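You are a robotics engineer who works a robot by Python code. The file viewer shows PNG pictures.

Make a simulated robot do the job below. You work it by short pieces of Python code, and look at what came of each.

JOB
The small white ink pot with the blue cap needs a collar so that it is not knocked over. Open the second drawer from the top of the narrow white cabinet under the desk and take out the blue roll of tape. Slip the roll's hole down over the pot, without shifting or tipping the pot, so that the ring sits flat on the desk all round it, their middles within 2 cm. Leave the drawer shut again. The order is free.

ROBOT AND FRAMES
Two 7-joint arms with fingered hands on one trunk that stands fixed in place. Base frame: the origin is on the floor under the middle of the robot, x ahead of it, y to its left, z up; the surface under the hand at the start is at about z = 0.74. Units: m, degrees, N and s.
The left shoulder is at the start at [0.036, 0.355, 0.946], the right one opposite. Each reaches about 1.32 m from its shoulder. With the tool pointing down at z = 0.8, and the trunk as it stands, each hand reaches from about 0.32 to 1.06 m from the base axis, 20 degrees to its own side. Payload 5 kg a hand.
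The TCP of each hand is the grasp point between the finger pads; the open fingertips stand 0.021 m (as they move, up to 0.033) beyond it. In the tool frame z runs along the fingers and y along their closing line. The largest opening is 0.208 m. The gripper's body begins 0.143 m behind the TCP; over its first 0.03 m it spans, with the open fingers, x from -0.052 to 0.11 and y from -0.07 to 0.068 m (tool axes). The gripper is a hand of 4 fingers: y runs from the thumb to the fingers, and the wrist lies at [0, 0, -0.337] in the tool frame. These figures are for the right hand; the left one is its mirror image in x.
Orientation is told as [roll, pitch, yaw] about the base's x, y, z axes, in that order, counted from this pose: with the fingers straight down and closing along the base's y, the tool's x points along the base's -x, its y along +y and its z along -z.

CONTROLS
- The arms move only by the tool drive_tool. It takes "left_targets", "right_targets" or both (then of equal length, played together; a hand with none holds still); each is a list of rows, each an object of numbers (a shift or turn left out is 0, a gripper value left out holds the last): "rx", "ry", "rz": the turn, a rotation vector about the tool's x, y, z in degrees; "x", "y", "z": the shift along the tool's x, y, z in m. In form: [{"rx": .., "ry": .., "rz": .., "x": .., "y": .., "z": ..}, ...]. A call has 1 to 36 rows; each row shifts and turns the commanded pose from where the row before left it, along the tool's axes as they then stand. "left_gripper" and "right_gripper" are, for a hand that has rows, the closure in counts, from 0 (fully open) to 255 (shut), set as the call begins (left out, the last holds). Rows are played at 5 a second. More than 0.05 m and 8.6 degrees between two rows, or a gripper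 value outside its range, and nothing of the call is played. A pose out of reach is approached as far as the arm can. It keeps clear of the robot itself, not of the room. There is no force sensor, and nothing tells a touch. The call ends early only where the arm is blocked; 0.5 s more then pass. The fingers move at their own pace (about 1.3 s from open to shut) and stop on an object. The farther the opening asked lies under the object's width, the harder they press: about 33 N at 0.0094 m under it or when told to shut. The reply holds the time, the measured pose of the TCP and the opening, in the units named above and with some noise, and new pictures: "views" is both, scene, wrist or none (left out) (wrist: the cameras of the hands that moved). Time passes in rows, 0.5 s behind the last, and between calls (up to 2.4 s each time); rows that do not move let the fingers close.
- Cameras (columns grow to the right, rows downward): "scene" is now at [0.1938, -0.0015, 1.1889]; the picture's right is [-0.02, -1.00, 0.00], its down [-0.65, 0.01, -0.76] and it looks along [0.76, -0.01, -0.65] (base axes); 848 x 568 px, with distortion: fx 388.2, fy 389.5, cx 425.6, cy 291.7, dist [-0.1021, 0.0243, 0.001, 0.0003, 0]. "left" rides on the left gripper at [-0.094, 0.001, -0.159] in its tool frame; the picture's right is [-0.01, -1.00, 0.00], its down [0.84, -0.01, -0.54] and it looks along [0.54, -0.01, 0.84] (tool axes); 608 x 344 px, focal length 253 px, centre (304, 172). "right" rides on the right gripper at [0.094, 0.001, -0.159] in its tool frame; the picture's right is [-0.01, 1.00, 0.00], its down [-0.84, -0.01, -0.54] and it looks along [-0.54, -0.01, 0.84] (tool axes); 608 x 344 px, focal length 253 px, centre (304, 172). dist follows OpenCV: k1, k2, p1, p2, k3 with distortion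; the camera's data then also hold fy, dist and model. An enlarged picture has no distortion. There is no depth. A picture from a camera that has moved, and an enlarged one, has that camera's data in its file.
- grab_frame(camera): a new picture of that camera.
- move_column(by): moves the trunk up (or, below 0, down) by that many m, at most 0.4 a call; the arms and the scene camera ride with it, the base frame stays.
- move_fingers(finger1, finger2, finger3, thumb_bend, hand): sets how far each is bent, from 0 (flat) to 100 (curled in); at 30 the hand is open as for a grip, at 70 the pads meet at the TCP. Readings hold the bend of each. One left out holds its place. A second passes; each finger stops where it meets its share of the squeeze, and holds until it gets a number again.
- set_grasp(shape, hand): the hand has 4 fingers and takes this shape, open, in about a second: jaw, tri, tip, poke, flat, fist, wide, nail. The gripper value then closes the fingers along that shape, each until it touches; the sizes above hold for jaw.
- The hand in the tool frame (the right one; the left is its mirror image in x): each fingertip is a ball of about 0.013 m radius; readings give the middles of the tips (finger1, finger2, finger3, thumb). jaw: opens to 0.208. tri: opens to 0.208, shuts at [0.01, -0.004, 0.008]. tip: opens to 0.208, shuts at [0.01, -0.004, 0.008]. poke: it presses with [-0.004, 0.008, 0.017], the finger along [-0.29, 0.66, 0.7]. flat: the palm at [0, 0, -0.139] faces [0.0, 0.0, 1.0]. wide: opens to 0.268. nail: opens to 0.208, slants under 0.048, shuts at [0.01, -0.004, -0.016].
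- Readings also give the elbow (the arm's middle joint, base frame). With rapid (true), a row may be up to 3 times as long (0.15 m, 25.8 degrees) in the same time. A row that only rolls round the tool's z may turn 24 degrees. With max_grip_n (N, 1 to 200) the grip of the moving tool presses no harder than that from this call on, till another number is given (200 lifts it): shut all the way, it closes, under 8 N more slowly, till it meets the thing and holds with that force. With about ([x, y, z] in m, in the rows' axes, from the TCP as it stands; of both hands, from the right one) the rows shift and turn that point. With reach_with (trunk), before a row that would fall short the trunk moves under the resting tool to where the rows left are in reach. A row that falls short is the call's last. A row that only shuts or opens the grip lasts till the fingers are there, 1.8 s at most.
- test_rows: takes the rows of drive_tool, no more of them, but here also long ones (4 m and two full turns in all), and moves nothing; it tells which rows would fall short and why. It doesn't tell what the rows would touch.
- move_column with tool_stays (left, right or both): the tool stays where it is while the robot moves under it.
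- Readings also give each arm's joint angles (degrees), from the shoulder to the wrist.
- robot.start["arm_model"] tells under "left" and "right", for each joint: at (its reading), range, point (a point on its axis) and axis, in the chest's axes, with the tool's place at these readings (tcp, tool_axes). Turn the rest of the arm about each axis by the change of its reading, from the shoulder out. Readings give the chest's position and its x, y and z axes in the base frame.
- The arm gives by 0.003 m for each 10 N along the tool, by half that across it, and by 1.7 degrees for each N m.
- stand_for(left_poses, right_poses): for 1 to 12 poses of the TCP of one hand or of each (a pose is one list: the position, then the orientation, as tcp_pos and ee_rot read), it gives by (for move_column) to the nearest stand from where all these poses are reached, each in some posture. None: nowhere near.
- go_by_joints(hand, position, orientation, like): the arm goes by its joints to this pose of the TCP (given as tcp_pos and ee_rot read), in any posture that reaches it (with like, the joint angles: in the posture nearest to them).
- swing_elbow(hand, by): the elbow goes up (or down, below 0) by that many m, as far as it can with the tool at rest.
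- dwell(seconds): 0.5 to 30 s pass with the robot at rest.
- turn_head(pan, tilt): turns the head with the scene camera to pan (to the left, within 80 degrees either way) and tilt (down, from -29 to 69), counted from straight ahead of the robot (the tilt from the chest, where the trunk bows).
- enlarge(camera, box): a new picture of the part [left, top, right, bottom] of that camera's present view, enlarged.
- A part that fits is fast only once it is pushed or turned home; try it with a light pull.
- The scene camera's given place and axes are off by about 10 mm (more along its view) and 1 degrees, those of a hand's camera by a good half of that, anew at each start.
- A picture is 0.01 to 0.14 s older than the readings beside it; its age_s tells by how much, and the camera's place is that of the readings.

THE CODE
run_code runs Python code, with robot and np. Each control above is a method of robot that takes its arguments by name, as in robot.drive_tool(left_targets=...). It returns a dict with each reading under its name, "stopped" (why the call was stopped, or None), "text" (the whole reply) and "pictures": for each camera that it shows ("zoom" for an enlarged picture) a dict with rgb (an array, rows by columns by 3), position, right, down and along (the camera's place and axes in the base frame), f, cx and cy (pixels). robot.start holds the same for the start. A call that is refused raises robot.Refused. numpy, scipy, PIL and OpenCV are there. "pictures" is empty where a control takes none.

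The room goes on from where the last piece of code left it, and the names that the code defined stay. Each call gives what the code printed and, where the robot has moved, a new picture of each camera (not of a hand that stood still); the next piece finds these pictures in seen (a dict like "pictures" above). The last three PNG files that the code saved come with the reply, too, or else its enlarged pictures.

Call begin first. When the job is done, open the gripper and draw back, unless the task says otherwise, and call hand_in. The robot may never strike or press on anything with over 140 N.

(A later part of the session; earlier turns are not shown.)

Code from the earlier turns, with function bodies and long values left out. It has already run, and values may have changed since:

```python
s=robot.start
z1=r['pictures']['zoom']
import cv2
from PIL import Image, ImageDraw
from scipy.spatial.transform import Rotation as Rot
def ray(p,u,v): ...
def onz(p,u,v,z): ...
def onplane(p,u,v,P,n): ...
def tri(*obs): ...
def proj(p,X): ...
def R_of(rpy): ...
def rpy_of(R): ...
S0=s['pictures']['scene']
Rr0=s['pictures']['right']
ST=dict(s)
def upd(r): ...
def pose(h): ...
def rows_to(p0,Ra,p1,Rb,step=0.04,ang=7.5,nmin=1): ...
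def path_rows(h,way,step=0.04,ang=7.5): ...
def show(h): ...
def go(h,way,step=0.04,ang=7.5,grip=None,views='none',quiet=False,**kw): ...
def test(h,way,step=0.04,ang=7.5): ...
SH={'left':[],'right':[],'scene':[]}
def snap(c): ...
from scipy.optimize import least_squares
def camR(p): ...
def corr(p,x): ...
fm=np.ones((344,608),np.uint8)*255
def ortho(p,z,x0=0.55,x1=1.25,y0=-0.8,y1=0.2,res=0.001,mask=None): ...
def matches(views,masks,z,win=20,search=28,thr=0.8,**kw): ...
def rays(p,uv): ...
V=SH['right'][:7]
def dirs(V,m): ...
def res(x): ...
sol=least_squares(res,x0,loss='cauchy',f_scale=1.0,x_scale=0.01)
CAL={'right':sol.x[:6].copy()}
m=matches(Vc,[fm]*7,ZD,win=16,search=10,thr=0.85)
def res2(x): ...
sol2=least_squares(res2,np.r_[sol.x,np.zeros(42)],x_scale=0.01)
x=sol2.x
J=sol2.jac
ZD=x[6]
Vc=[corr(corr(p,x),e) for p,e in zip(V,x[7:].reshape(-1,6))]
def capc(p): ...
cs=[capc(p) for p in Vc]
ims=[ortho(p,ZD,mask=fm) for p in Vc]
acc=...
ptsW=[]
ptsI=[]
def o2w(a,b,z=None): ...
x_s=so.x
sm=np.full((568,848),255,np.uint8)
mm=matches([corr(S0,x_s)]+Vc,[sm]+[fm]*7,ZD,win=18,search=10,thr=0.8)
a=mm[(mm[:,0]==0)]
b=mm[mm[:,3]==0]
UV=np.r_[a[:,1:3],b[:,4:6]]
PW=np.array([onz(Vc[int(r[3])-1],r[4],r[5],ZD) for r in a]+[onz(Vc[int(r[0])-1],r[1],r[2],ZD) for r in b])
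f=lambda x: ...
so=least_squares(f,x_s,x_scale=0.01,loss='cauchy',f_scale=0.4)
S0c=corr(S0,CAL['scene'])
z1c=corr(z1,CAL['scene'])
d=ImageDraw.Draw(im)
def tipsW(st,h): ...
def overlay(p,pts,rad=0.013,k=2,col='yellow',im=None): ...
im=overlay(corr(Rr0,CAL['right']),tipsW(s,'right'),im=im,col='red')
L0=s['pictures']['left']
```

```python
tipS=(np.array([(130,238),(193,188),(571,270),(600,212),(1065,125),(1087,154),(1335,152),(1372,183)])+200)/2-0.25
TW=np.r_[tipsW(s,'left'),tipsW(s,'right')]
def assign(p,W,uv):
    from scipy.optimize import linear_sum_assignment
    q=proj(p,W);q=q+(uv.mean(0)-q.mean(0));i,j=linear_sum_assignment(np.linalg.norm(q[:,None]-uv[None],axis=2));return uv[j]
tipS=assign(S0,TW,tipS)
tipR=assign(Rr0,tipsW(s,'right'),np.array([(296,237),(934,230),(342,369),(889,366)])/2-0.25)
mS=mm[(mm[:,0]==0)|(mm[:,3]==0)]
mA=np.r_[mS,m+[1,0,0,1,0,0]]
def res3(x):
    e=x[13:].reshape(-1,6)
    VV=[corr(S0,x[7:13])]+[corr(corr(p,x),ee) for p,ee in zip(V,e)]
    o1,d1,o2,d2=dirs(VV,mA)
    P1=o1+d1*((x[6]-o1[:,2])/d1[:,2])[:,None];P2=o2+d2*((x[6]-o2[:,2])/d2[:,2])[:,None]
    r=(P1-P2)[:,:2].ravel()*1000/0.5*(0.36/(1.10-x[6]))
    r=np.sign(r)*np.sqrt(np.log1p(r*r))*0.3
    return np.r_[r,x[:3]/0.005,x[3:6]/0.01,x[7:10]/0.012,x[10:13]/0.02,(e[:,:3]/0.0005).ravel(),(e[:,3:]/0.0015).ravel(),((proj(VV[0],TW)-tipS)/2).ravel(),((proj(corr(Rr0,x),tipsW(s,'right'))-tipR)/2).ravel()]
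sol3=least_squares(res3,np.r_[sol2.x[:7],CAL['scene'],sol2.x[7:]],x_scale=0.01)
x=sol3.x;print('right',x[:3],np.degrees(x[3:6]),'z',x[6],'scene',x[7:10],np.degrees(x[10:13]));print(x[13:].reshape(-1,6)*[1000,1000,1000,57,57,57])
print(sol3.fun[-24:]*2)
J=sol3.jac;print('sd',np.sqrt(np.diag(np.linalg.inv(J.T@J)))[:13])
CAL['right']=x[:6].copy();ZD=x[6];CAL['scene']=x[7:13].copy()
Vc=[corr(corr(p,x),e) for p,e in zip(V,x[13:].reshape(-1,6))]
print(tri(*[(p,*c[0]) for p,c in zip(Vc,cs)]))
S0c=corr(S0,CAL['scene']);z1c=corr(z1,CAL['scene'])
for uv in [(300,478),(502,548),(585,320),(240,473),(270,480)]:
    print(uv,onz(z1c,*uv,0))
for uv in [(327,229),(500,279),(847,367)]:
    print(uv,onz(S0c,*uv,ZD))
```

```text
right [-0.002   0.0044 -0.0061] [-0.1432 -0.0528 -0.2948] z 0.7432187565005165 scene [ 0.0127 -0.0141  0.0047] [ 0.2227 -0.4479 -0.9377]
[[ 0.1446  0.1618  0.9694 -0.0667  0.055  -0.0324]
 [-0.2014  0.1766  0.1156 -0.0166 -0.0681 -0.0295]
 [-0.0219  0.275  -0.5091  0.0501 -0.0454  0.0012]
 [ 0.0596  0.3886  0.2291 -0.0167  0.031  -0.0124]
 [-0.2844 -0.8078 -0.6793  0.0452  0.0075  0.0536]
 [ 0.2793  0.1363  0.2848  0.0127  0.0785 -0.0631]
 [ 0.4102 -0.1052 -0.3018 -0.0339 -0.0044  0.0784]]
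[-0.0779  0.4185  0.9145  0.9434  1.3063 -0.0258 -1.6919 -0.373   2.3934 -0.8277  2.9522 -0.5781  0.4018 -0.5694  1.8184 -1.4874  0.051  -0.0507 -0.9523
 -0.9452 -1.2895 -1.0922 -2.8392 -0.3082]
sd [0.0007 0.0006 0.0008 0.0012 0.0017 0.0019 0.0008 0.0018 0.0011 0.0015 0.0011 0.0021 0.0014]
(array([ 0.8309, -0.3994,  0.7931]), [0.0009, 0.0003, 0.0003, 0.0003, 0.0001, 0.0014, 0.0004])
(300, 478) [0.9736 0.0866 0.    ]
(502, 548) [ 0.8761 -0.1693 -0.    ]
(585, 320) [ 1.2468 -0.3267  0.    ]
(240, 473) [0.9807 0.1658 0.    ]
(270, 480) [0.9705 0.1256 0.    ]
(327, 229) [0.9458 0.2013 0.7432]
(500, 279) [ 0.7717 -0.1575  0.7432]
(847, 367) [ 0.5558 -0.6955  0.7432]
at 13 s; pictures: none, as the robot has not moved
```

```python
a=np.radians(-23.2);cin=np.array([np.cos(a),np.sin(a),0]);cl=np.array([-np.sin(a),np.cos(a),0]);up=np.array([0,0,1.])
C0=np.array([0.925,-0.041,0])
def toC(X): X=np.array(X)-C0;return np.array([X@cin,X@cl,X[...,2]]).T
def fromC(c): return C0+c[0]*cin+c[1]*cl+c[2]*up
for nm,uv in [('topL',(293,100)),('topR',(537,165)),('d1 topL',(294,118)),('d1 topR',(532,181)),('d1 botL',(297,176)),('d1 botR',(526,237)),('d2 botL',(300,228)),('d2 botR',(519,290)),('d3botL',(303,277)),('d3botR',(513,339)),('h1L',(352,162)),('h1R',(464,193)),('h2L',(353,218)),('h2R',(459,250)),('h3L',(354,269)),('h3R',(455,301)),('outer TL',(271,95)),('outerTR',(560,171))]:
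    print(nm,toC(onplane(z1c,*uv,C0,cin)))
for dd in (0.03,0.04,0.05,0.06):
    print(dd,toC(onplane(z1c,395,263,C0-dd*cin,cin)))
print('desk edge',toC(np.array([[0.9458,0.2013,0.743],[0.5558,-0.6955,0.743]])))
print('leg',toC(np.array([[0.9807,0.1658,0],[0.9705,0.1256,0]])))
r=robot.enlarge(camera='scene',box=[385,255,495,345]); z4=corr(r['pictures']['zoom'],CAL['scene'])
```

```text
topL [-0.      0.115   0.6204]
topR [ 0.     -0.1174  0.6218]
d1 topL [0.     0.1151 0.5995]
d1 topR [-0.     -0.115   0.6028]
d1 botL [-0.      0.1158  0.5275]
d1 botR [-0.     -0.1163  0.5357]
d2 botL [-0.      0.1161  0.457 ]
d2 botR [-0.     -0.1164  0.4653]
d3botL [0.     0.1162 0.3845]
d3botR [-0.     -0.117   0.3941]
h1L [-0.      0.0563  0.5658]
h1R [ 0.     -0.0548  0.567 ]
h2L [0.     0.0562 0.4938]
h2R [-0.     -0.0542  0.494 ]
h3L [0.     0.0561 0.4219]
h3R [-0.     -0.0541  0.4222]
outer TL [-0.      0.1378  0.6193]
outerTR [-0.     -0.1376  0.6221]
0.03 [-0.03   -0.0011  0.4828]
0.04 [-0.04   -0.0052  0.4939]
0.05 [-0.05   -0.0092  0.505 ]
0.06 [-0.06   -0.0132  0.5162]
desk edge [[-0.0763  0.2309  0.743 ]
 [-0.0815 -0.747   0.743 ]]
leg [[-0.0303  0.212   0.    ]
 [-0.0238  0.1711  0.    ]]
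at 13 s; pictures: 037_zoom.png
```

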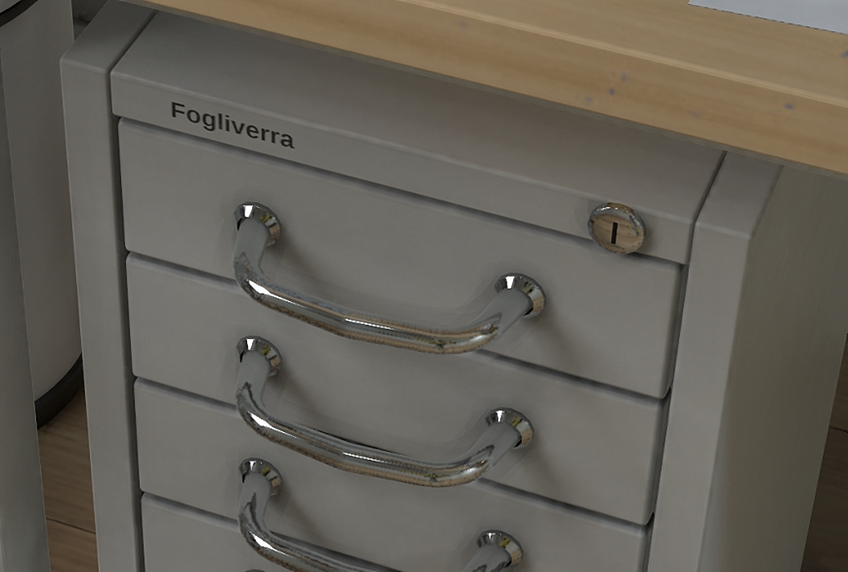

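```python
AM=s['arm_model']
def fk(h,q,chest=None):
    M=AM[h];T=np.eye(4);pts=[]
    for i in range(7):
        P=np.array(M['point'][i]);ax=np.array(M['axis'][i]);ax=ax/np.linalg.norm(ax)
        pts.append(T[:3,:3]@P+T[:3,3])
        Ri=Rot.from_rotvec(ax*np.radians(q[i]-M['at'][i])).as_matrix();Ti=np.eye(4);Ti[:3,:3]=Ri;Ti[:3,3]=P-Ri@P;T=T@Ti
    p=T[:3,:3]@np.array(M['tcp'])+T[:3,3];R=T[:3,:3]@np.array(M['tool_axes']).T
    cp,cR=chest if chest is not None else (np.array(ST['chest position']),np.array(ST['chest axes']).T)
    return cp+cR@p,cR@R,np.array(pts)@cR.T+cp
print(fk('right',ST['right_joint angles'])[0],ST['right_tcp_pos'],fk('right',ST['right_joint angles'])[2][3],ST['right_elbow'])
def ik(h,p,R,q0,chest=None,w=0.002):
    lo,hi=np.array(AM[h]['range']).T
    def f(q):
        a,B,_=fk(h,q,chest);return np.r_[(a-p)*100,Rot.from_matrix(B.T@R).as_rotvec()*30,(q-q0)*w]
    so=least_squares(f,np.clip(q0,lo+1,hi-1),bounds=(lo,hi));return so.x,np.linalg.norm(so.fun[:6])
for zz in (0.42,0.47,0.52):
    print('seat',zz,[onz(S0c,*uv,zz)[:2] for uv in [(260,410),(213,312),(25,545),(25,390)]])
for zz in (0.62,0.68):print('arm',zz,[onz(S0c,*uv,zz)[:2] for uv in [(202,262),(225,255),(252,305),(232,317)]])
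print('wheels',[onz(S0c,*uv,0.03)[:2] for uv in [(278,505),(270,414)]])
RH_up=np.stack([cl,up,cin],1);RH_dn=np.stack([-cl,-up,cin],1)
print(np.linalg.det(RH_up),rpy_of(RH_up),rpy_of(RH_dn))
rng=np.random.default_rng(0)
for nm,R in(('up',RH_up),('dn',RH_dn)):
  for d in(-0.04,-0.34):
    print(nm,d)
    lo,hi=np.array(AM['left']['range']).T;seenq=[]
    for t in range(14):
        q,e=ik('left',fromC([d,0,0.494]),R,np.array(ST['left_joint angles']) if t==0 else lo+(hi-lo)*rng.random(7))
        if e<0.1: print('  ',t,np.round(q),fk('left',q)[2][3])
```

```text
[ 0.8391 -0.4191  0.8885] [0.8375, -0.4179, 0.8889] [ 0.4315 -0.6311  1.1141] [0.4325, -0.6292, 1.1171]
seat 0.42 [array([0.6903, 0.3617]), array([1.0139, 0.6097]), array([0.3906, 0.7204]), array([0.7225, 0.9972])]
seat 0.47 [array([0.6592, 0.3375]), array([0.9619, 0.5696]), array([0.3787, 0.6731]), array([0.6893, 0.932 ])]
seat 0.52 [array([0.628 , 0.3133]), array([0.9099, 0.5294]), array([0.3669, 0.6258]), array([0.656 , 0.8669])]
arm 0.62 [array([0.9907, 0.5583]), array([1.0213, 0.5082]), array([0.8294, 0.3675]), array([0.7909, 0.3993])]
arm 0.68 [array([0.9091, 0.4987]), array([0.9365, 0.4538]), array([0.7646, 0.3278]), array([0.7301, 0.3563])]
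wheels [array([0.6205, 0.4029]), array([0.9188, 0.5107])]
0.9999999999999999 [  90.     0.  -113.2] [-90.    0.   66.8]
up -0.04
   1 [  91.    3. -147.   90.  156.   78.  -31.] [0.5437 0.3623 0.8897]
   5 [ 17.   4. -34.  90. -41. -14.  51.] [0.1865 0.3679 0.4563]
   10 [  15.    0.  -30.   90.  150.   12. -145.] [0.1699 0.3402 0.4515]
   11 [ 27.  14. -51.  90. -55. -26.  80.] [0.254  0.4505 0.4924]
   13 [  10.  -13.  -15.   90. -146.   13.  136.] [0.1245 0.2315 0.4564]
up -0.34
   5 [-23.  -4. -14. 122.  54. -15. -63.] [-0.1611  0.3112  0.4748]
   6 [  69.   33. -131.  122.  -53.  -89.  118.] [0.4293 0.6083 0.7398]
   7 [ 31.  44. -86. 122. 115.  59. -80.] [0.2169 0.679  0.5936]
   10 [-26. -23.  -2. 122.  67. -34. -88.] [-0.1632  0.1542  0.5185]
   12 [  56.   40. -116.  122.  -59.  -77.  110.] [0.3544 0.6556 0.6819]
dn -0.04
   0 [   9.  -15.  -12.   90. -141.   14.  -52.] [0.1201 0.2152 0.4601]
   2 [  11.   -9.  -19.   90. -164.   10.  -21.] [0.1362 0.267  0.4511]
   4 [  11.   -9.  -19.   90. -164.   10.  -21.] [0.1362 0.2671 0.4511]
   5 [ 12.  -6. -22.  90.   5. -10. 172.] [0.1427 0.2837 0.4498]
   7 [ 29.  15. -54.  90. 125.  28.  83.] [0.2666 0.4618 0.5013]
   8 [ 21.   9. -42.  90. 129.  20.  68.] [0.2177 0.411  0.4702]
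   9 [ 46.  23. -79.  90. 127.  44. 103.] [0.369  0.5186 0.5934]
   11 [ 26.  14. -50.  90. 126.  25.  79.] [0.2511 0.4476 0.4904]
   12 [  10.  -11.  -17.   90. -153.   11.  -35.] [0.1295 0.2477 0.4536]
dn -0.34
   0 [ -23.   -3.  -15.  122. -128.   14.  -61.] [-0.1595  0.3193  0.4735]
   3 [  54.   41. -113.  122.  -60.  -76.  -71.] [0.3436 0.66   0.6741]
   4 [  44.   43. -101.  122.  118.   68.  105.] [0.2884 0.6752 0.637 ]
   5 [-25. -17.  -6. 122.  66. -28.  97.] [-0.1688  0.2029  0.5013]
   6 [  81.   21. -147.  122.  -44. -102.  -51.] [0.501  0.5164 0.8085]
   8 [ -24.   -9.  -11.  122. -119.   20.  -73.] [-0.1673  0.268   0.4835]
   9 [  46.   43. -103.  122.  -62.  -69.  -74.] [0.297  0.6737 0.6426]
   10 [ -20.    6.  -20.  122. -164.    8.  -19.] [-0.1381  0.3922  0.4653]
   11 [  45.   43. -102.  122.  118.   69.  105.] [0.2927 0.6745 0.6398]
   13 [  59.   39. -119.  122.  -58.  -80.  -68.] [0.3717 0.6474 0.6944]
at 13 s; pictures: none, as the robot has not moved
```

```python
r=upd(robot.turn_head(pan=45,tilt=50));SL=corr(r['pictures']['scene'],CAL['scene'])
```

```text
at 15 s; pictures: scene
```

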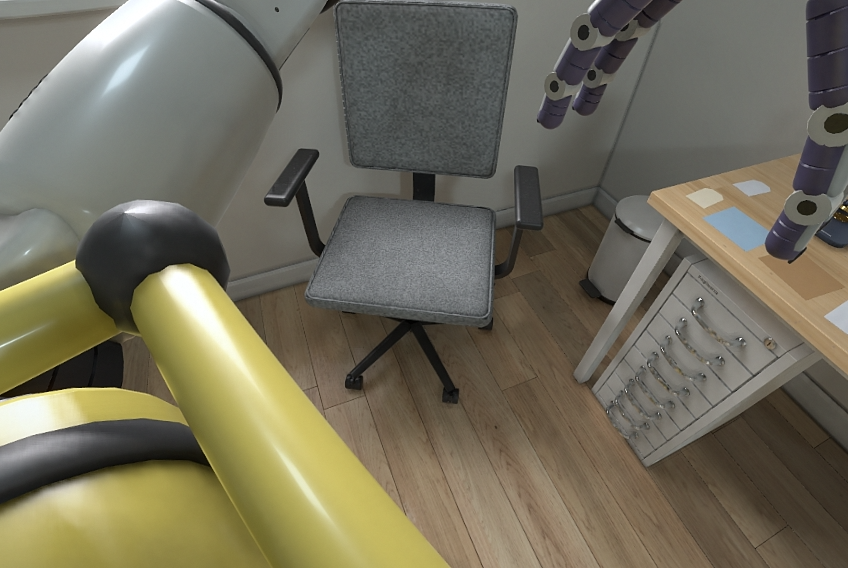

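```python
r=upd(robot.move_column(by=0.12));show('left');show('right');print(ST['chest position'],ST['chest axes'])
r=upd(robot.turn_head(pan=15,tilt=52))
qn=np.array(ST['left_joint angles'])
for tgt in ([-0.33,0,0.62],[-0.2,0,0.494],[-0.04,0,0.494],[-0.34,0,0.494]):
    for q0 in ([60,35,-115,110,-55,-75,-65],[75,25,-135,100,-45,-90,-55]):
        q,e=ik('left',fromC(tgt),RH_dn,np.array(q0,float));print(tgt,np.round(q),round(e,3),fk('left',q)[2][3])
q,e=ik('left',fromC([-0.33,0,0.62]),RH_dn,np.array([70,30,-125,110,-50,-85,-60.]))
for t in np.linspace(0,1,9):
    a_,B,P=fk('left',qn+(q-qn)*t);print(round(t,2),a_,toC(a_),'z',B[:,2],'elbow',P[3],'wrist',P[5])
qL1=q
```

```text
left t 16.7 pos [0.5566, 0.1309, 1.1281] rot [0.1, 0.1, -7.4] open 0.2081 elbow [0.4635, 0.5391, 1.2513] q [112.3, 25.3, -69.5, 97.4, -64.5, 115.2, -15.9] stopped None
right t 16.7 pos [0.8394, -0.4197, 1.0075] rot [-0.3, -0.3, 20.1] open 0.2079 elbow [0.4365, -0.6221, 1.195] q [107.5, 35.6, -85.8, 65.9, -83.3, 108.1, 101.6] stopped None
[0.0045, -0.0002, 1.0653] [[0.9999, 0.0, -0.0139], [0.0, 1.0, 0.0001], [0.0139, -0.0001, 0.9999]]
[-0.33, 0, 0.62] [  57.   38. -118.  121.  -56.  -78.  -68.] 0.0 [0.3658 0.6457 0.8203]
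[-0.33, 0, 0.62] [  74.   28. -138.  121.  -48.  -93.  -56.] 0.0 [0.4593 0.569  0.9036]
[-0.2, 0, 0.494] [  55.   26. -116.   94.  -57.  -70.  -54.] 0.0 [0.3956 0.5495 0.773 ]
[-0.2, 0, 0.494] [  67.   18. -135.   94.  -46.  -82.  -44.] 0.0 [0.4651 0.4866 0.8429]
[-0.04, 0, 0.494] [  58.   15. -112.   73.  -53.  -58.  -47.] 0.001 [0.4363 0.455  0.7801]
[-0.04, 0, 0.494] [  68.    9. -131.   73.  -42.  -67.  -38.] 0.001 [0.4819 0.4086 0.8445]
[-0.34, 0, 0.494] [  50.   34. -121.  106.  -63.  -79.  -58.] 0.0 [0.3486 0.6102 0.7638]
[-0.34, 0, 0.494] [  64.   23. -140.  106.  -53.  -93.  -49.] 0.0 [0.4373 0.5349 0.8241]
0.0 [0.5571 0.1322 1.1296] [-0.4063  0.0143  1.1296] z [ 0.0004 -0.0002 -1.    ] elbow [0.462  0.5415 1.2519] wrist [0.557  0.1322 1.4667]
0.12 [0.5702 0.0137 1.0281] [-0.3476 -0.0895  1.0281] z [-0.0921 -0.3055 -0.9477] elbow [0.477  0.5482 1.2028] wrist [0.6013 0.1166 1.3477]
0.25 [ 0.5751 -0.0869  0.9525] [-0.3035 -0.1801  0.9525] z [-0.1447 -0.5827 -0.7996] elbow [0.4862 0.5555 1.1525] wrist [0.6239 0.1095 1.2222]
0.38 [ 0.5836 -0.1595  0.8977] [-0.2671 -0.2434  0.8977] z [-0.118  -0.8016 -0.5861] elbow [0.4896 0.5633 1.1016] wrist [0.6234 0.1108 1.0953]
0.5 [ 0.6019 -0.1952  0.8529] [-0.2362 -0.269   0.8529] z [ 0.0072 -0.935  -0.3546] elbow [0.487  0.5716 1.051 ] wrist [0.5995 0.12   0.9725]
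0.62 [ 0.6278 -0.1879  0.8062] [-0.2153 -0.2521  0.8062] z [ 0.2208 -0.9626 -0.1569] elbow [0.4785 0.5803 1.0014] wrist [0.5534 0.1366 0.8591]
0.75 [ 0.6504 -0.1352  0.7495] [-0.2153 -0.1948  0.7495] z [ 0.483  -0.875  -0.0308] elbow [0.4644 0.5895 0.9537] wrist [0.4875 0.1599 0.7599]
0.88 [ 0.6533 -0.0399  0.6837] [-0.2502 -0.106   0.6837] z [ 0.7351 -0.6778  0.0137] elbow [0.445  0.5991 0.9086] wrist [0.4055 0.1886 0.6791]
1.0 [0.6217 0.089  0.62  ] [-0.33 -0.    0.62] z [ 0.9191 -0.3939 -0.    ] elbow [0.4208 0.6091 0.8667] wrist [0.3118 0.2218 0.62  ]
at 18 s; pictures: scene, right, left
```

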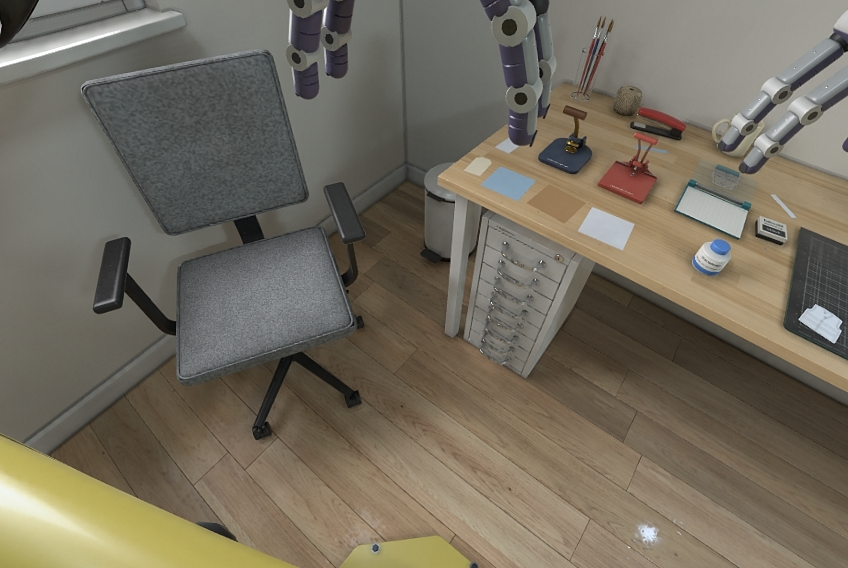

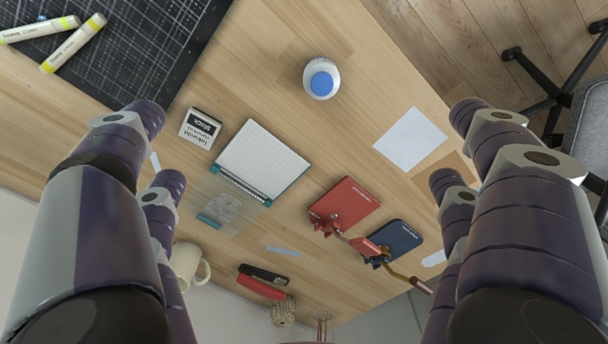

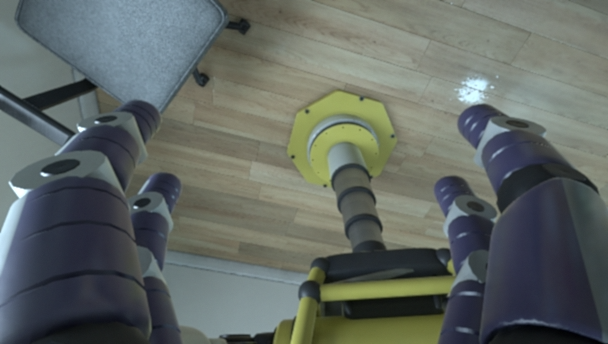

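```python
Sn=corr(seen['scene'],CAL['scene'])
for nm,a_,b_ in [('seatFL',(305,298),(179,382)),('seatFR',(490,322),(356,328)),('armL',(275,203),(105,308)),('armR',(529,227),(353,238))]:
    print(nm,tri((SL,*a_),(Sn,*b_)))
r=upd(robot.drive_tool(left_targets=[{}],left_gripper=200));show('left');print(ST['left_fingertips'])
pm,Rm,_=fk('left',qn+(qL1-qn)*0.5);pm=pm-0.05*cin+0.03*up
qm,e=ik('left',pm,Rm,qn+(qL1-qn)*0.5);print(qm,e)
r=upd(robot.go_by_joints(hand='left',position=pm.tolist(),orientation=rpy_of(Rm).tolist(),like=qm.tolist()));show('left')
```

```text
seatFL (array([0.3876, 0.7148, 0.4276]), [0.0008, 0.0008])
seatFR (array([0.6476, 0.333 , 0.4597]), [0.0006, 0.0006])
armL (array([0.4402, 0.8543, 0.6186]), [0.0014, 0.0014])
armR (array([0.7855, 0.3703, 0.6391]), [0.0022, 0.0022])
left t 21.2 pos [0.5559, 0.1318, 1.1296] rot [0.1, 0.0, -7.4] open 0.046 elbow [0.4635, 0.5391, 1.2513] q [112.3, 25.3, -69.5, 97.4, -64.5, 115.2, -15.9] stopped None
[[-0.0293, 0.0343, 0.0077], [0.0286, 0.0346, 0.0083], [0.0289, -0.0348, 0.0086], [-0.03, -0.0347, 0.0086]]
[  97.9663   31.6296 -105.7738  117.2252  -58.6108    8.6507  -33.3945] 0.0005747969107033754
left t 25.2 pos [0.5562, -0.1748, 0.8839] rot [-69.4, -0.6, 0.4] open 0.0465 elbow [0.4743, 0.593, 1.103] q [96.3, 31.8, -104.7, 117.0, -61.6, 9.3, -31.5] stopped None
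at 25 s; pictures: scene, left
```

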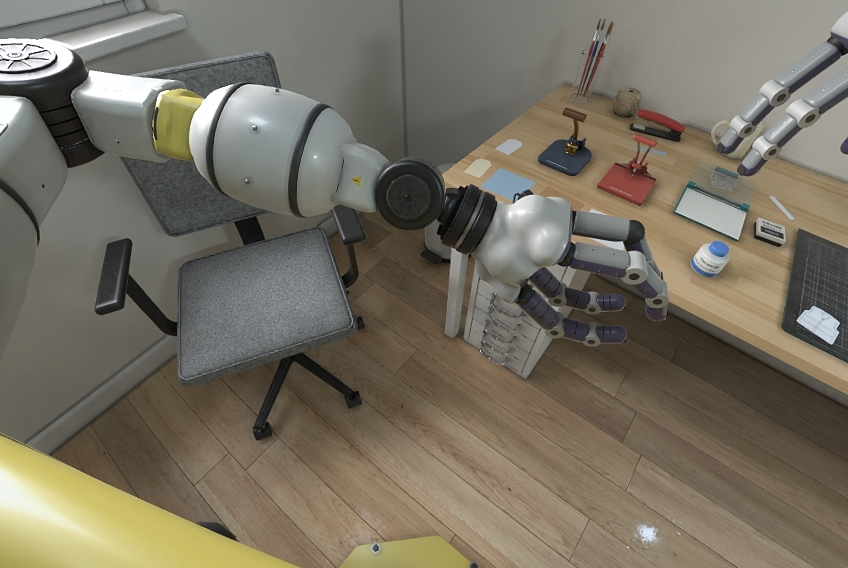

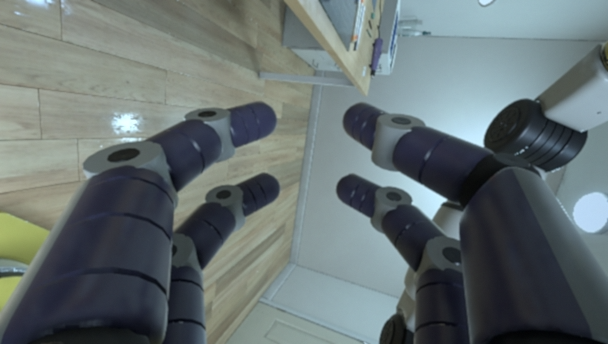

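```python
r=upd(robot.go_by_joints(hand='left',position=fromC([-0.33,0,0.62]).tolist(),orientation=rpy_of(RH_dn).tolist(),like=qL1.tolist()));show('left')
r=upd(robot.dwell(seconds=0.5));snap('left');show('left')
test('left',[(fromC([-0.2,0,0.494]),RH_dn),(fromC([-0.04,0,0.494]),RH_dn),(fromC([-0.34,0,0.494]),RH_dn)])
```

```text
left t 28.8 pos [0.6217, 0.0896, 0.6196] rot [-90.1, 0.0, 66.7] open 0.0465 elbow [0.4076, 0.6196, 0.8513] q [64.3, 34.7, -126.3, 120.8, -53.7, -83.9, -63.5] stopped None
left t 29.4 pos [0.6217, 0.0898, 0.6196] rot [-90.2, 0.1, 66.9] open 0.0465 elbow [0.4076, 0.6196, 0.8513] q [64.2, 34.7, -126.3, 120.8, -53.6, -84.0, -63.5] stopped None
every row is in reach
left fingertips at the last pose, as now bent (base frame): [[0.631, 0.116, 0.459], [0.608, 0.063, 0.459], [0.608, 0.063, 0.529], [0.631, 0.116, 0.529]]
at 29 s; pictures: scene, left
```

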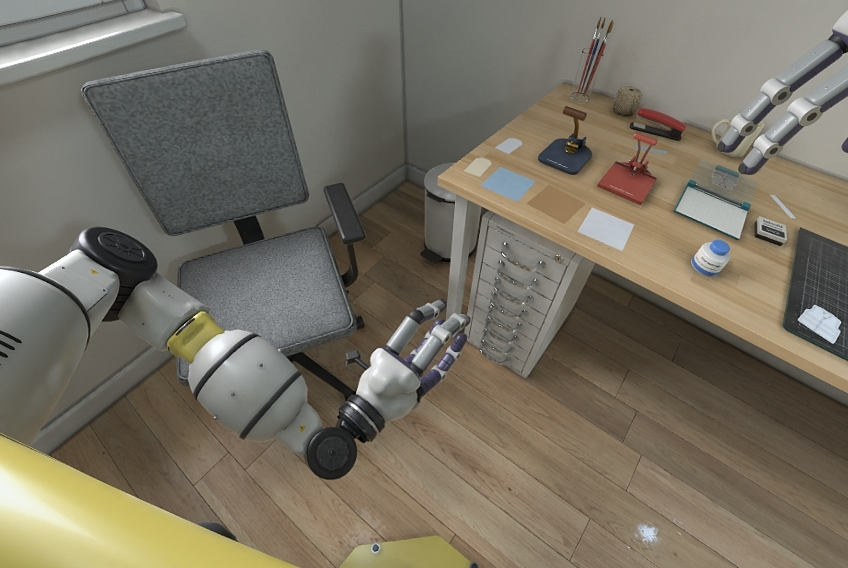

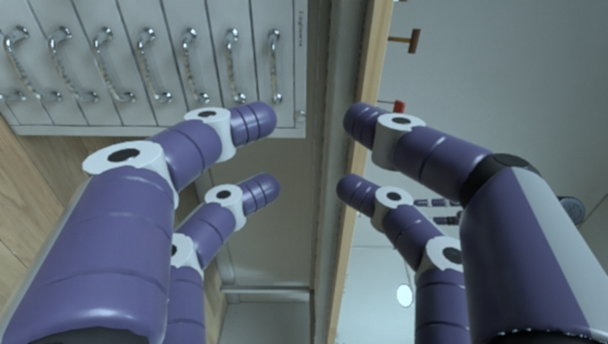

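```python
LV=[SH['left'][-1]];LZ=[]
def zoom(c,box):
    p=robot.enlarge(camera=c,box=box)['pictures']['zoom'];return p
for tgt in ([-0.22,0.0,0.55],[-0.2,-0.06,0.45],[-0.12,0,0.494]):
    go('left',[(fromC(tgt),RH_dn)],step=0.025);upd(robot.dwell(seconds=0.6));LV.append(snap('left'))
show('left')
def hpts(zs=(0.566,0.494,0.422)):
    return np.array([fromC([0,y,z]) for z in zs for y in(0.055,-0.055)]+[fromC([-0.04,y,z]) for z in zs for y in(0.029,-0.029)])
ims=[np.array(overlay(p,hpts(),rad=0.005)) for p in LV]
Image.fromarray(np.vstack([np.hstack([ims[0][:480,200:1000],ims[1][:480,200:1000]]),np.hstack([ims[2][:480,200:1000],ims[3][:480,200:1000]])])).save('h.png')
```

```text
left t 31.0 pos [0.722, 0.0468, 0.5479] rot [-90.2, -0.3, 66.5] open 0.0465 elbow [0.4285, 0.5576, 0.8284] q [62.7, 27.0, -123.1, 102.4, -51.4, -75.9, -55.3] stopped None
left t 33.0 pos [0.7163, -0.0209, 0.4529] rot [-90.4, 0.0, 66.8] open 0.0465 elbow [0.4152, 0.4699, 0.7594] q [54.7, 16.5, -122.6, 86.6, -53.1, -76.5, -51.0] stopped None
left t 35.0 pos [0.816, 0.0079, 0.4923] rot [-90.1, 0.1, 66.9] open 0.0465 elbow [0.4395, 0.4896, 0.8061] q [60.7, 18.7, -120.7, 83.5, -50.6, -68.2, -47.1] stopped None
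left t 35.6 pos [0.8156, 0.0079, 0.4923] rot [-90.1, 0.1, 67.0] open 0.0465 elbow [0.4395, 0.4896, 0.8061] q [60.6, 18.7, -120.7, 83.5, -50.6, -68.3, -47.2] stopped None
at 36 s; pictures: scene, left, h.png
```

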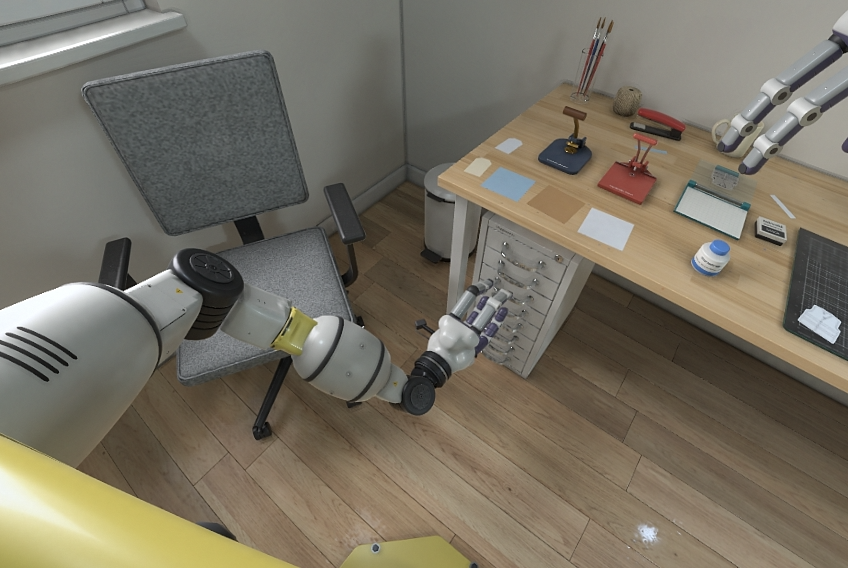

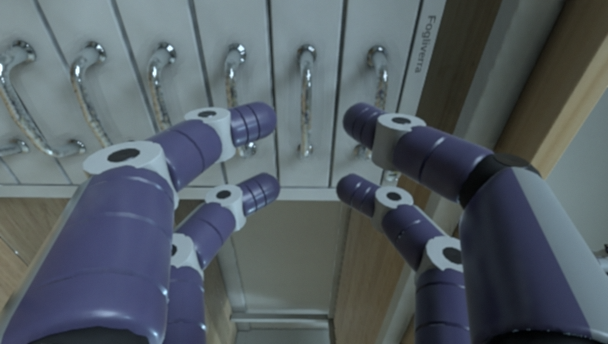

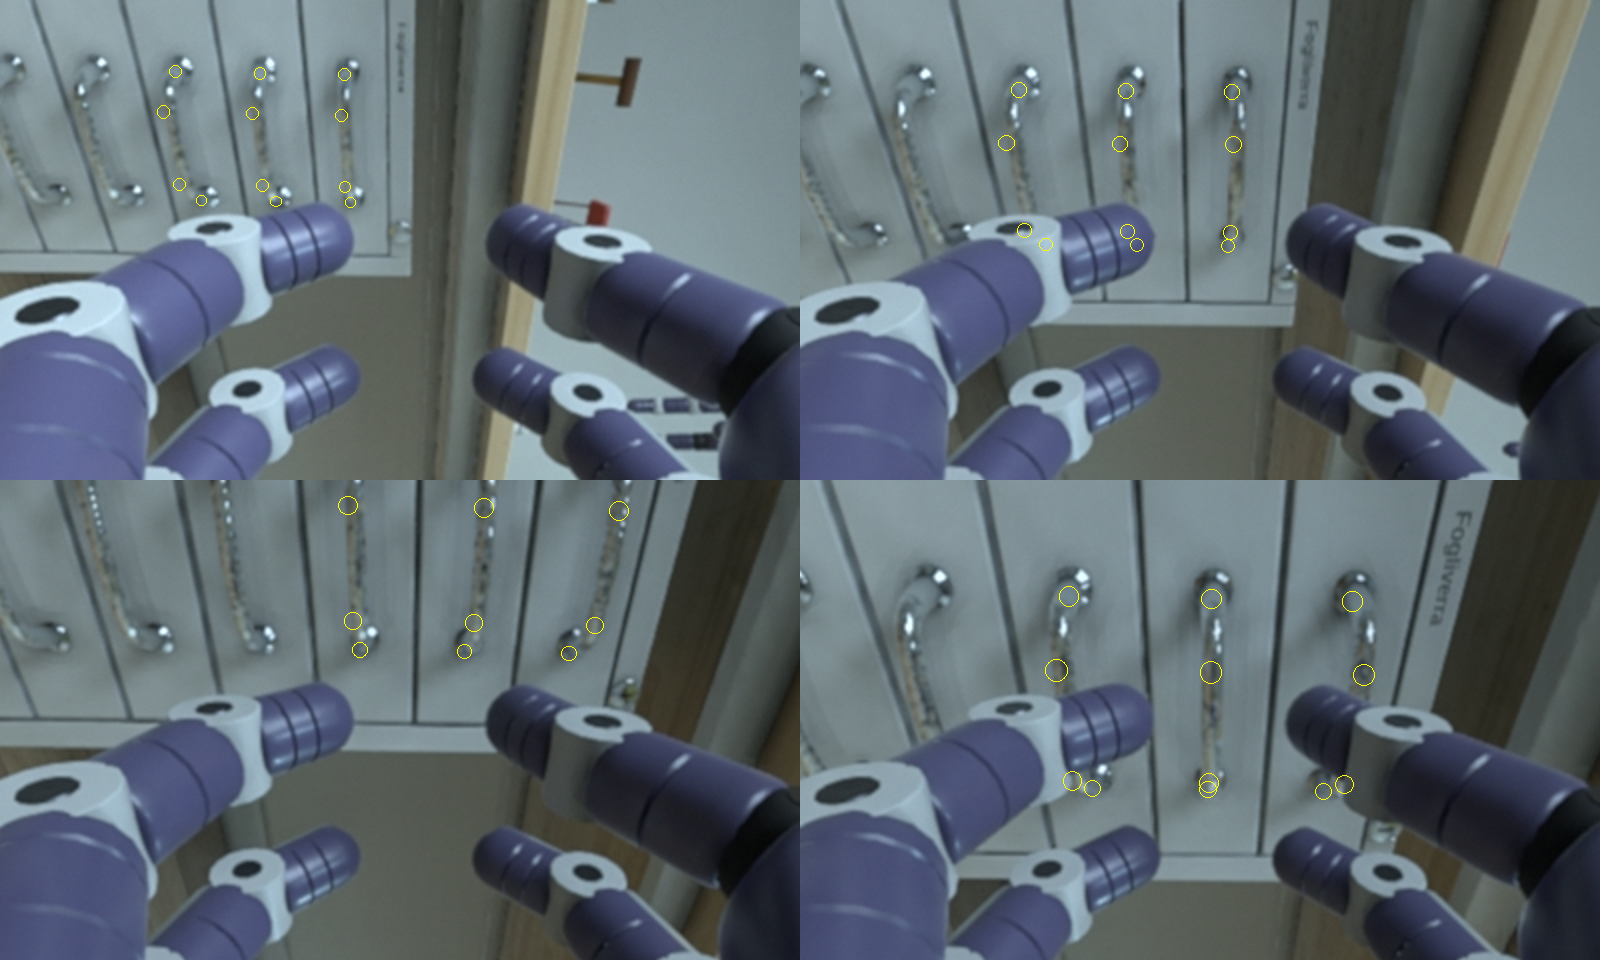

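```python
obs=[(0,0,1,350,70),(0,1,1,266,69),(0,2,1,181,68),(0,0,-1,356,196),(0,1,-1,282,196),(0,2,-1,208,196),
(1,0,1,1237,81),(1,1,1,1132,80),(1,2,1,1025,80),(2,0,-1,573,641),(2,1,-1,469,640),(2,2,-1,366,638),
(3,0,1,1355,588),(3,1,1,1214,586),(3,2,1,1073,585),(3,1,-1,1210,777),(3,2,-1,1098,776),(3,0,-1,1323,779)]
def m2(v,a,b): return np.array([a-800*(v%2)+200,b-480*(v//2)])/2-0.25
TL=tipsW(LV[3]['st'],'left');tipL=assign(LV[3],TL,np.array([(521,240),(720,240),(532,376),(703,376)])/2-0.25)
barobs=[(3,2,1062,670),(3,0,1369,674),(3,1,1214,700),(2,0,610,560),(2,1,482,560),(2,2,355,560),(1,2,1018,170),(1,1,1129,170),(1,0,1237,170),(0,2,177,140),(0,1,263,140),(0,0,348,140)]
def f(x):
    r=[]
    for v,hh,sg,a_,b_ in obs:
        X=fromC([x[6],x[7]+sg*x[9],x[8]+(1-hh)*x[10]]);r+=list((proj(corr(LV[v],x),X)[0]-m2(v,a_,b_))/0.7)
    for v,hh,a_,b_ in barobs:
        A,B=proj(corr(LV[v],x),[fromC([x[11],y,x[8]+(1-hh)*x[10]]) for y in(-0.03,0.03)]);t=(B-A)/np.linalg.norm(B-A);w=m2(v,a_,b_)-A
        r.append((t[0]*w[1]-t[1]*w[0])/0.7)
    return np.r_[r,((proj(corr(LV[3],x),TL)-tipL)/1.5).ravel(),x[:3]/0.005,x[3:6]/0.01]
so=least_squares(f,np.r_[np.zeros(6),0,0,0.494,0.055,0.072,-0.04],x_scale=0.01);print(so.x,np.degrees(so.x[3:6]));print(so.fun.round(1));print(np.sqrt(np.diag(np.linalg.inv(so.jac.T@so.jac))))
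CAL['left']=so.x[:6].copy();HB=so.x[6:].copy()
```

```text
[-0.0024  0.0021  0.0002  0.004  -0.0117  0.0008  0.0062  0.0048  0.4905  0.0548  0.0721 -0.0376] [ 0.2306 -0.6708  0.0437]
[-0.1 -0.9  0.1 -0.9  1.1 -0.9 -0.3  0.1 -0.1 -0.6  0.  -1.2 -0.4  1.  -0.9  1.6  0.2  1.5 -0.1  0.8 -0.3  0.6 -1.2  1.1  0.3 -0.7  0.6 -0.3  1.  -0.6  1.5
 -0.  -0.4 -0.2  2.8 -0.6  0.1  1.9  0.2 -0.7 -0.4  0.4 -0.3  1.2  0.3  0.3  0.7  0.3 -0.2  0.1  0.1 -0.2 -0.2  0.5  0.1 -0.2 -0.5  0.4  0.   0.4 -1.2  0.1]
[0.0007 0.0008 0.0022 0.003  0.0024 0.0023 0.0026 0.0014 0.0007 0.0003 0.0004 0.0025]
at 36 s; pictures: none, as the robot has not moved
```

```python
hy,hz,hx=0.0048,0.4905,-0.0376
go('left',[(fromC([-0.085,hy,hz]),RH_dn)],step=0.015,grip=216);upd(robot.dwell(seconds=0.5));print(toC(ST['left_tcp_pos']))
go('left',[(fromC([hx+0.005,hy,hz]),RH_dn)],step=0.008);upd(robot.dwell(seconds=0.5));print(toC(ST['left_tcp_pos']))
r=upd(robot.turn_head(pan=0,tilt=50))
zoom('scene',[350,250,490,345]);zoom('left',[200,40,420,240])
```

```text
left t 36.6 pos [0.8504, -0.0029, 0.4926] rot [-90.2, 0.1, 66.8] open 0.0333 elbow [0.4476, 0.4714, 0.806] q [61.2, 16.4, -120.2, 78.4, -50.1, -65.5, -44.9] stopped None
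[-0.0835  0.0054  0.4926]
left t 38.9 pos [0.8964, -0.0227, 0.4903] rot [-90.0, -0.3, 67.1] open 0.0318 elbow [0.4602, 0.4332, 0.8074] q [61.8, 12.5, -119.7, 70.7, -49.1, -61.4, -42.4] stopped None
[-0.0337  0.0056  0.4902]
at 41 s; pictures: scene, left, 066_zoom.png, 067_zoom.png
```

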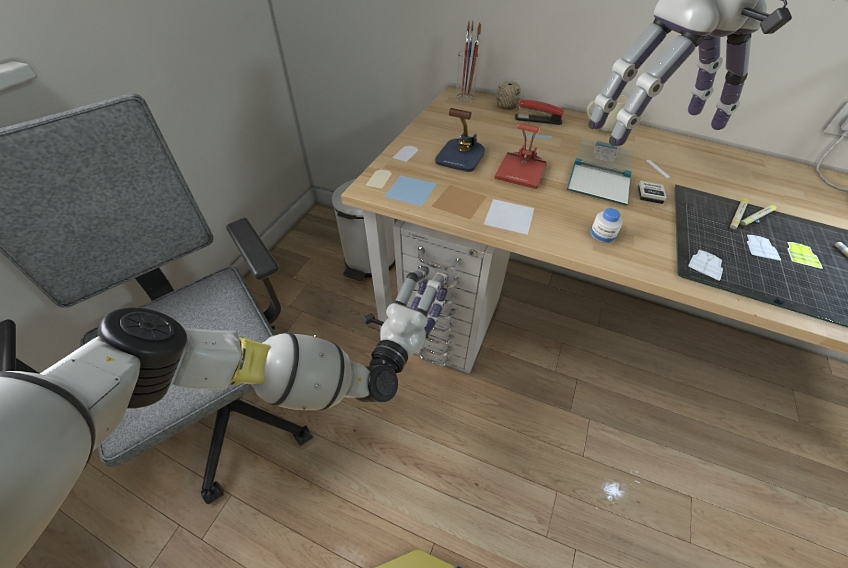

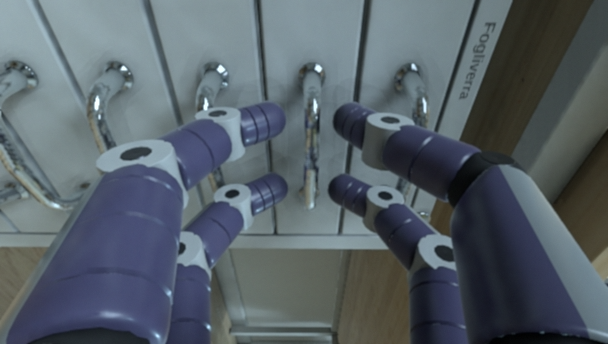

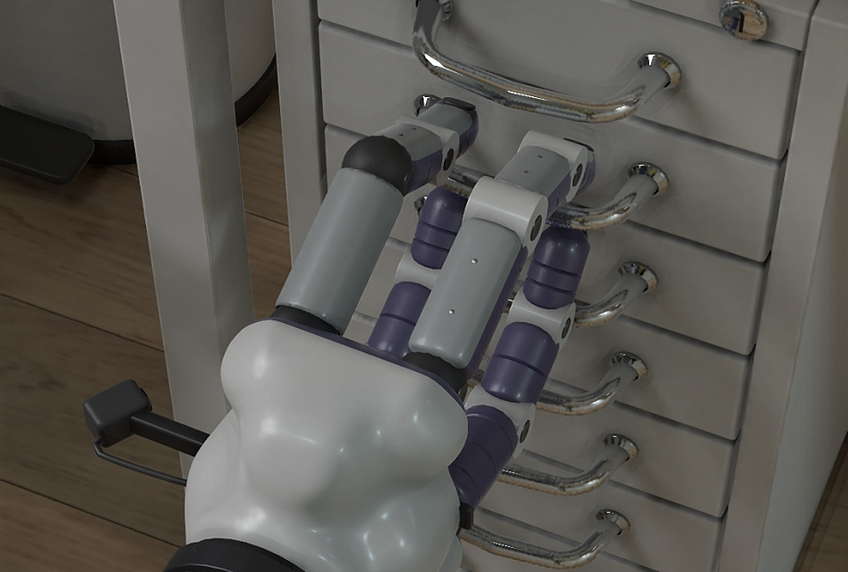

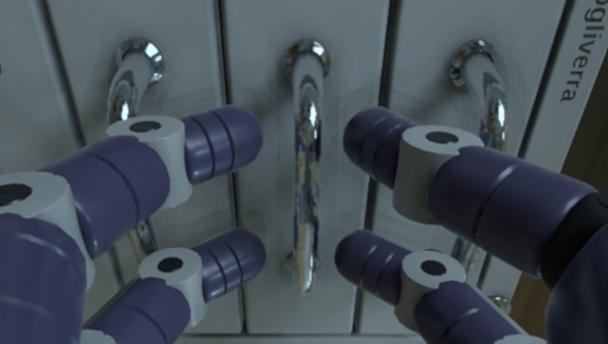

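```python
go('left',[(fromC([hx+0.007,hy,hz]),RH_dn)],step=0.008)
r=upd(robot.drive_tool(left_targets=[{}],left_gripper=255,max_grip_n=30));upd(robot.dwell(seconds=0.5));show('left');print(ST['left_fingertips'],toC(ST['left_tcp_pos']))
zoom('left',[200,40,420,240])
go('left',[(fromC([hx-0.025,hy,hz]),RH_dn)],step=0.005);upd(robot.dwell(seconds=0.5));show('left');print(ST['left_fingertips'],toC(ST['left_tcp_pos']))
zoom('scene',[350,230,490,325]);zoom('left',[200,40,420,240])
```

```text
left t 41.2 pos [0.8978, -0.0263, 0.4904] rot [-90.2, -0.3, 66.5] open 0.0318 elbow [0.4577, 0.4334, 0.8088] q [61.9, 12.3, -119.7, 70.1, -49.5, -60.7, -41.8] stopped None
left t 43.4 pos [0.8995, -0.0257, 0.4894] rot [-90.2, 0.1, 66.3] open 0.0002 elbow [0.4578, 0.4324, 0.8032] q [61.8, 12.4, -119.6, 70.1, -49.8, -60.8, -41.2] stopped None
[[-0.0288, 0.0085, 0.0088], [0.028, 0.0094, 0.0094], [0.0288, -0.0151, 0.0075], [-0.0288, -0.0138, 0.0088]] [-0.0295  0.004   0.4894]
left t 45.1 pos [0.8694, -0.0125, 0.4909] rot [-89.9, 0.2, 66.6] open 0.0002 elbow [0.4537, 0.4534, 0.8097] q [61.9, 14.8, -120.4, 75.6, -49.3, -63.7, -43.4] stopped None
left t 45.6 pos [0.8694, -0.0125, 0.4907] rot [-90.0, 0.2, 66.6] open 0.0002 elbow [0.4537, 0.4534, 0.8097] q [61.8, 14.8, -120.4, 75.5, -49.3, -63.7, -43.4] stopped None
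[[-0.0285, 0.0062, 0.0069], [0.0296, 0.006, 0.0083], [0.0288, -0.0089, 0.0059], [-0.0288, -0.0123, 0.0076]] [-0.0623  0.0043  0.4907]
at 46 s; pictures: scene, left, 072_zoom.png, 075_zoom.png, 076_zoom.png
```

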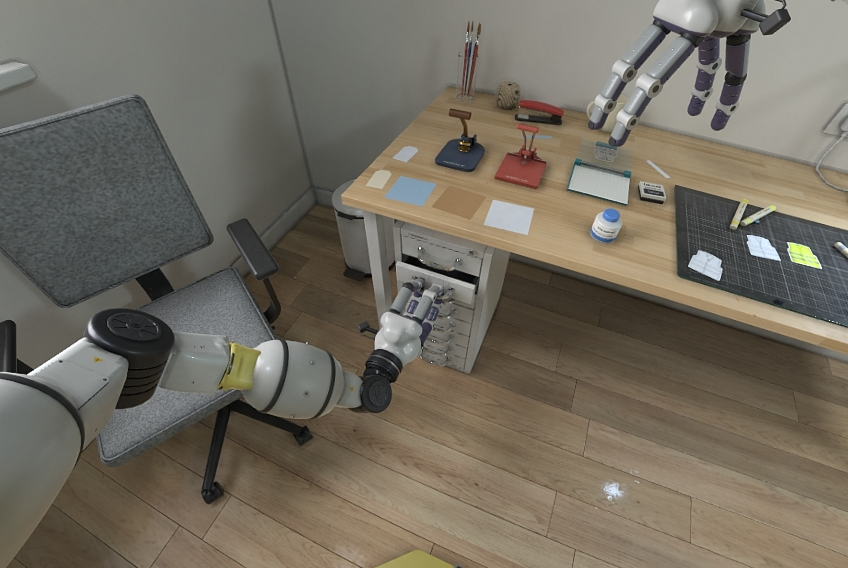

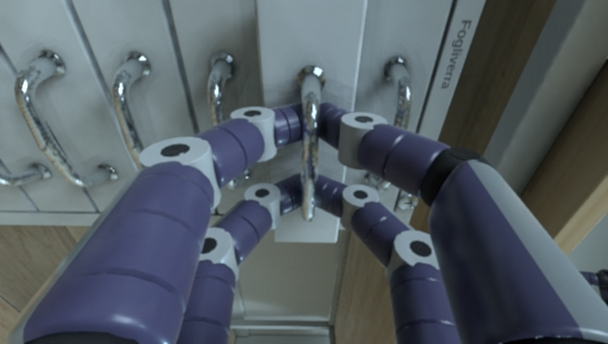

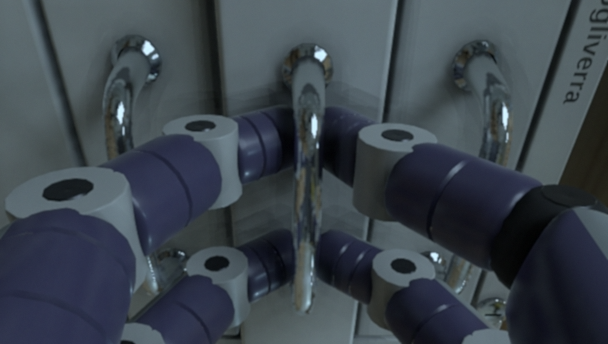

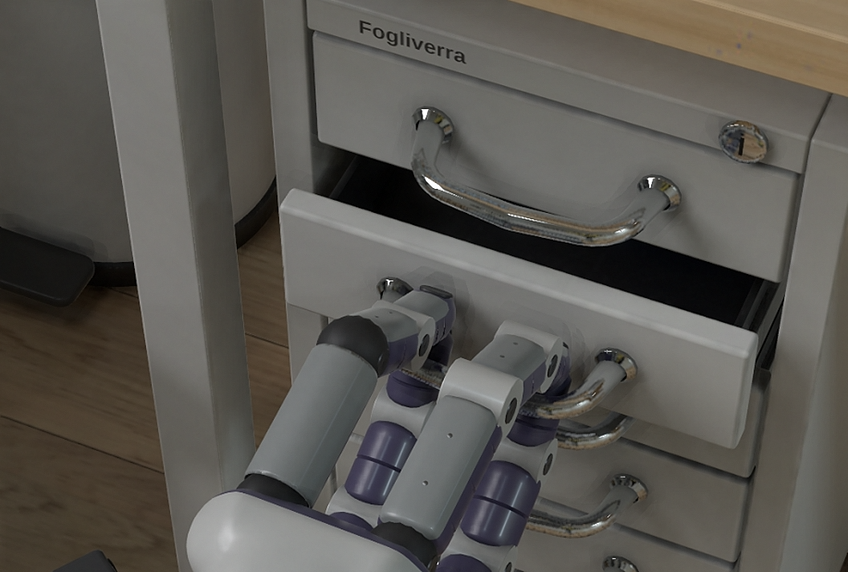

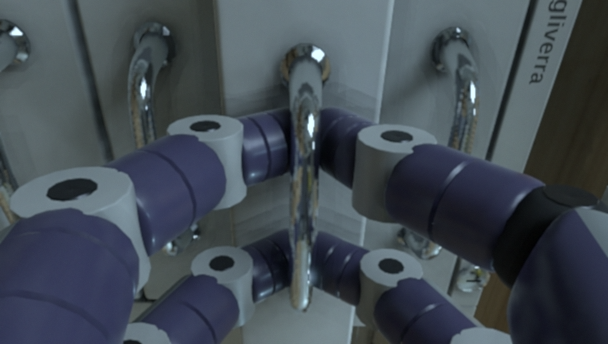

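```python
for d in (0.10,0.18):
    go('left',[(fromC([-0.030-d,hy,hz]),RH_dn)],step=0.008);upd(robot.dwell(seconds=0.5));print(ST['left_fingertips'],toC(ST['left_tcp_pos']))
zs=corr(zoom('scene',[330,215,530,365]),CAL['scene'])
```

```text
left t 47.8 pos [0.8074, 0.0127, 0.4909] rot [-89.5, -0.1, 67.0] open 0.0002 elbow [0.4434, 0.493, 0.8065] q [60.9, 19.3, -121.5, 85.0, -50.1, -69.0, -47.7] stopped None
[[-0.0285, 0.0062, 0.0069], [0.0296, 0.006, 0.0083], [0.0288, -0.0089, 0.0059], [-0.0288, -0.0123, 0.0076]] [-0.1292  0.003   0.4909]
left t 50.9 pos [0.7319, 0.0446, 0.4906] rot [-89.9, 0.0, 66.7] open 0.0002 elbow [0.4235, 0.5352, 0.7999] q [59.5, 24.0, -123.9, 94.2, -53.4, -75.0, -50.4] stopped None
[[-0.0285, 0.0062, 0.0069], [0.0296, 0.006, 0.0083], [0.0288, -0.0089, 0.0059], [-0.0288, -0.0123, 0.0076]] [-0.2112  0.0026  0.4906]
at 51 s; pictures: scene, left, 082_zoom.png
```

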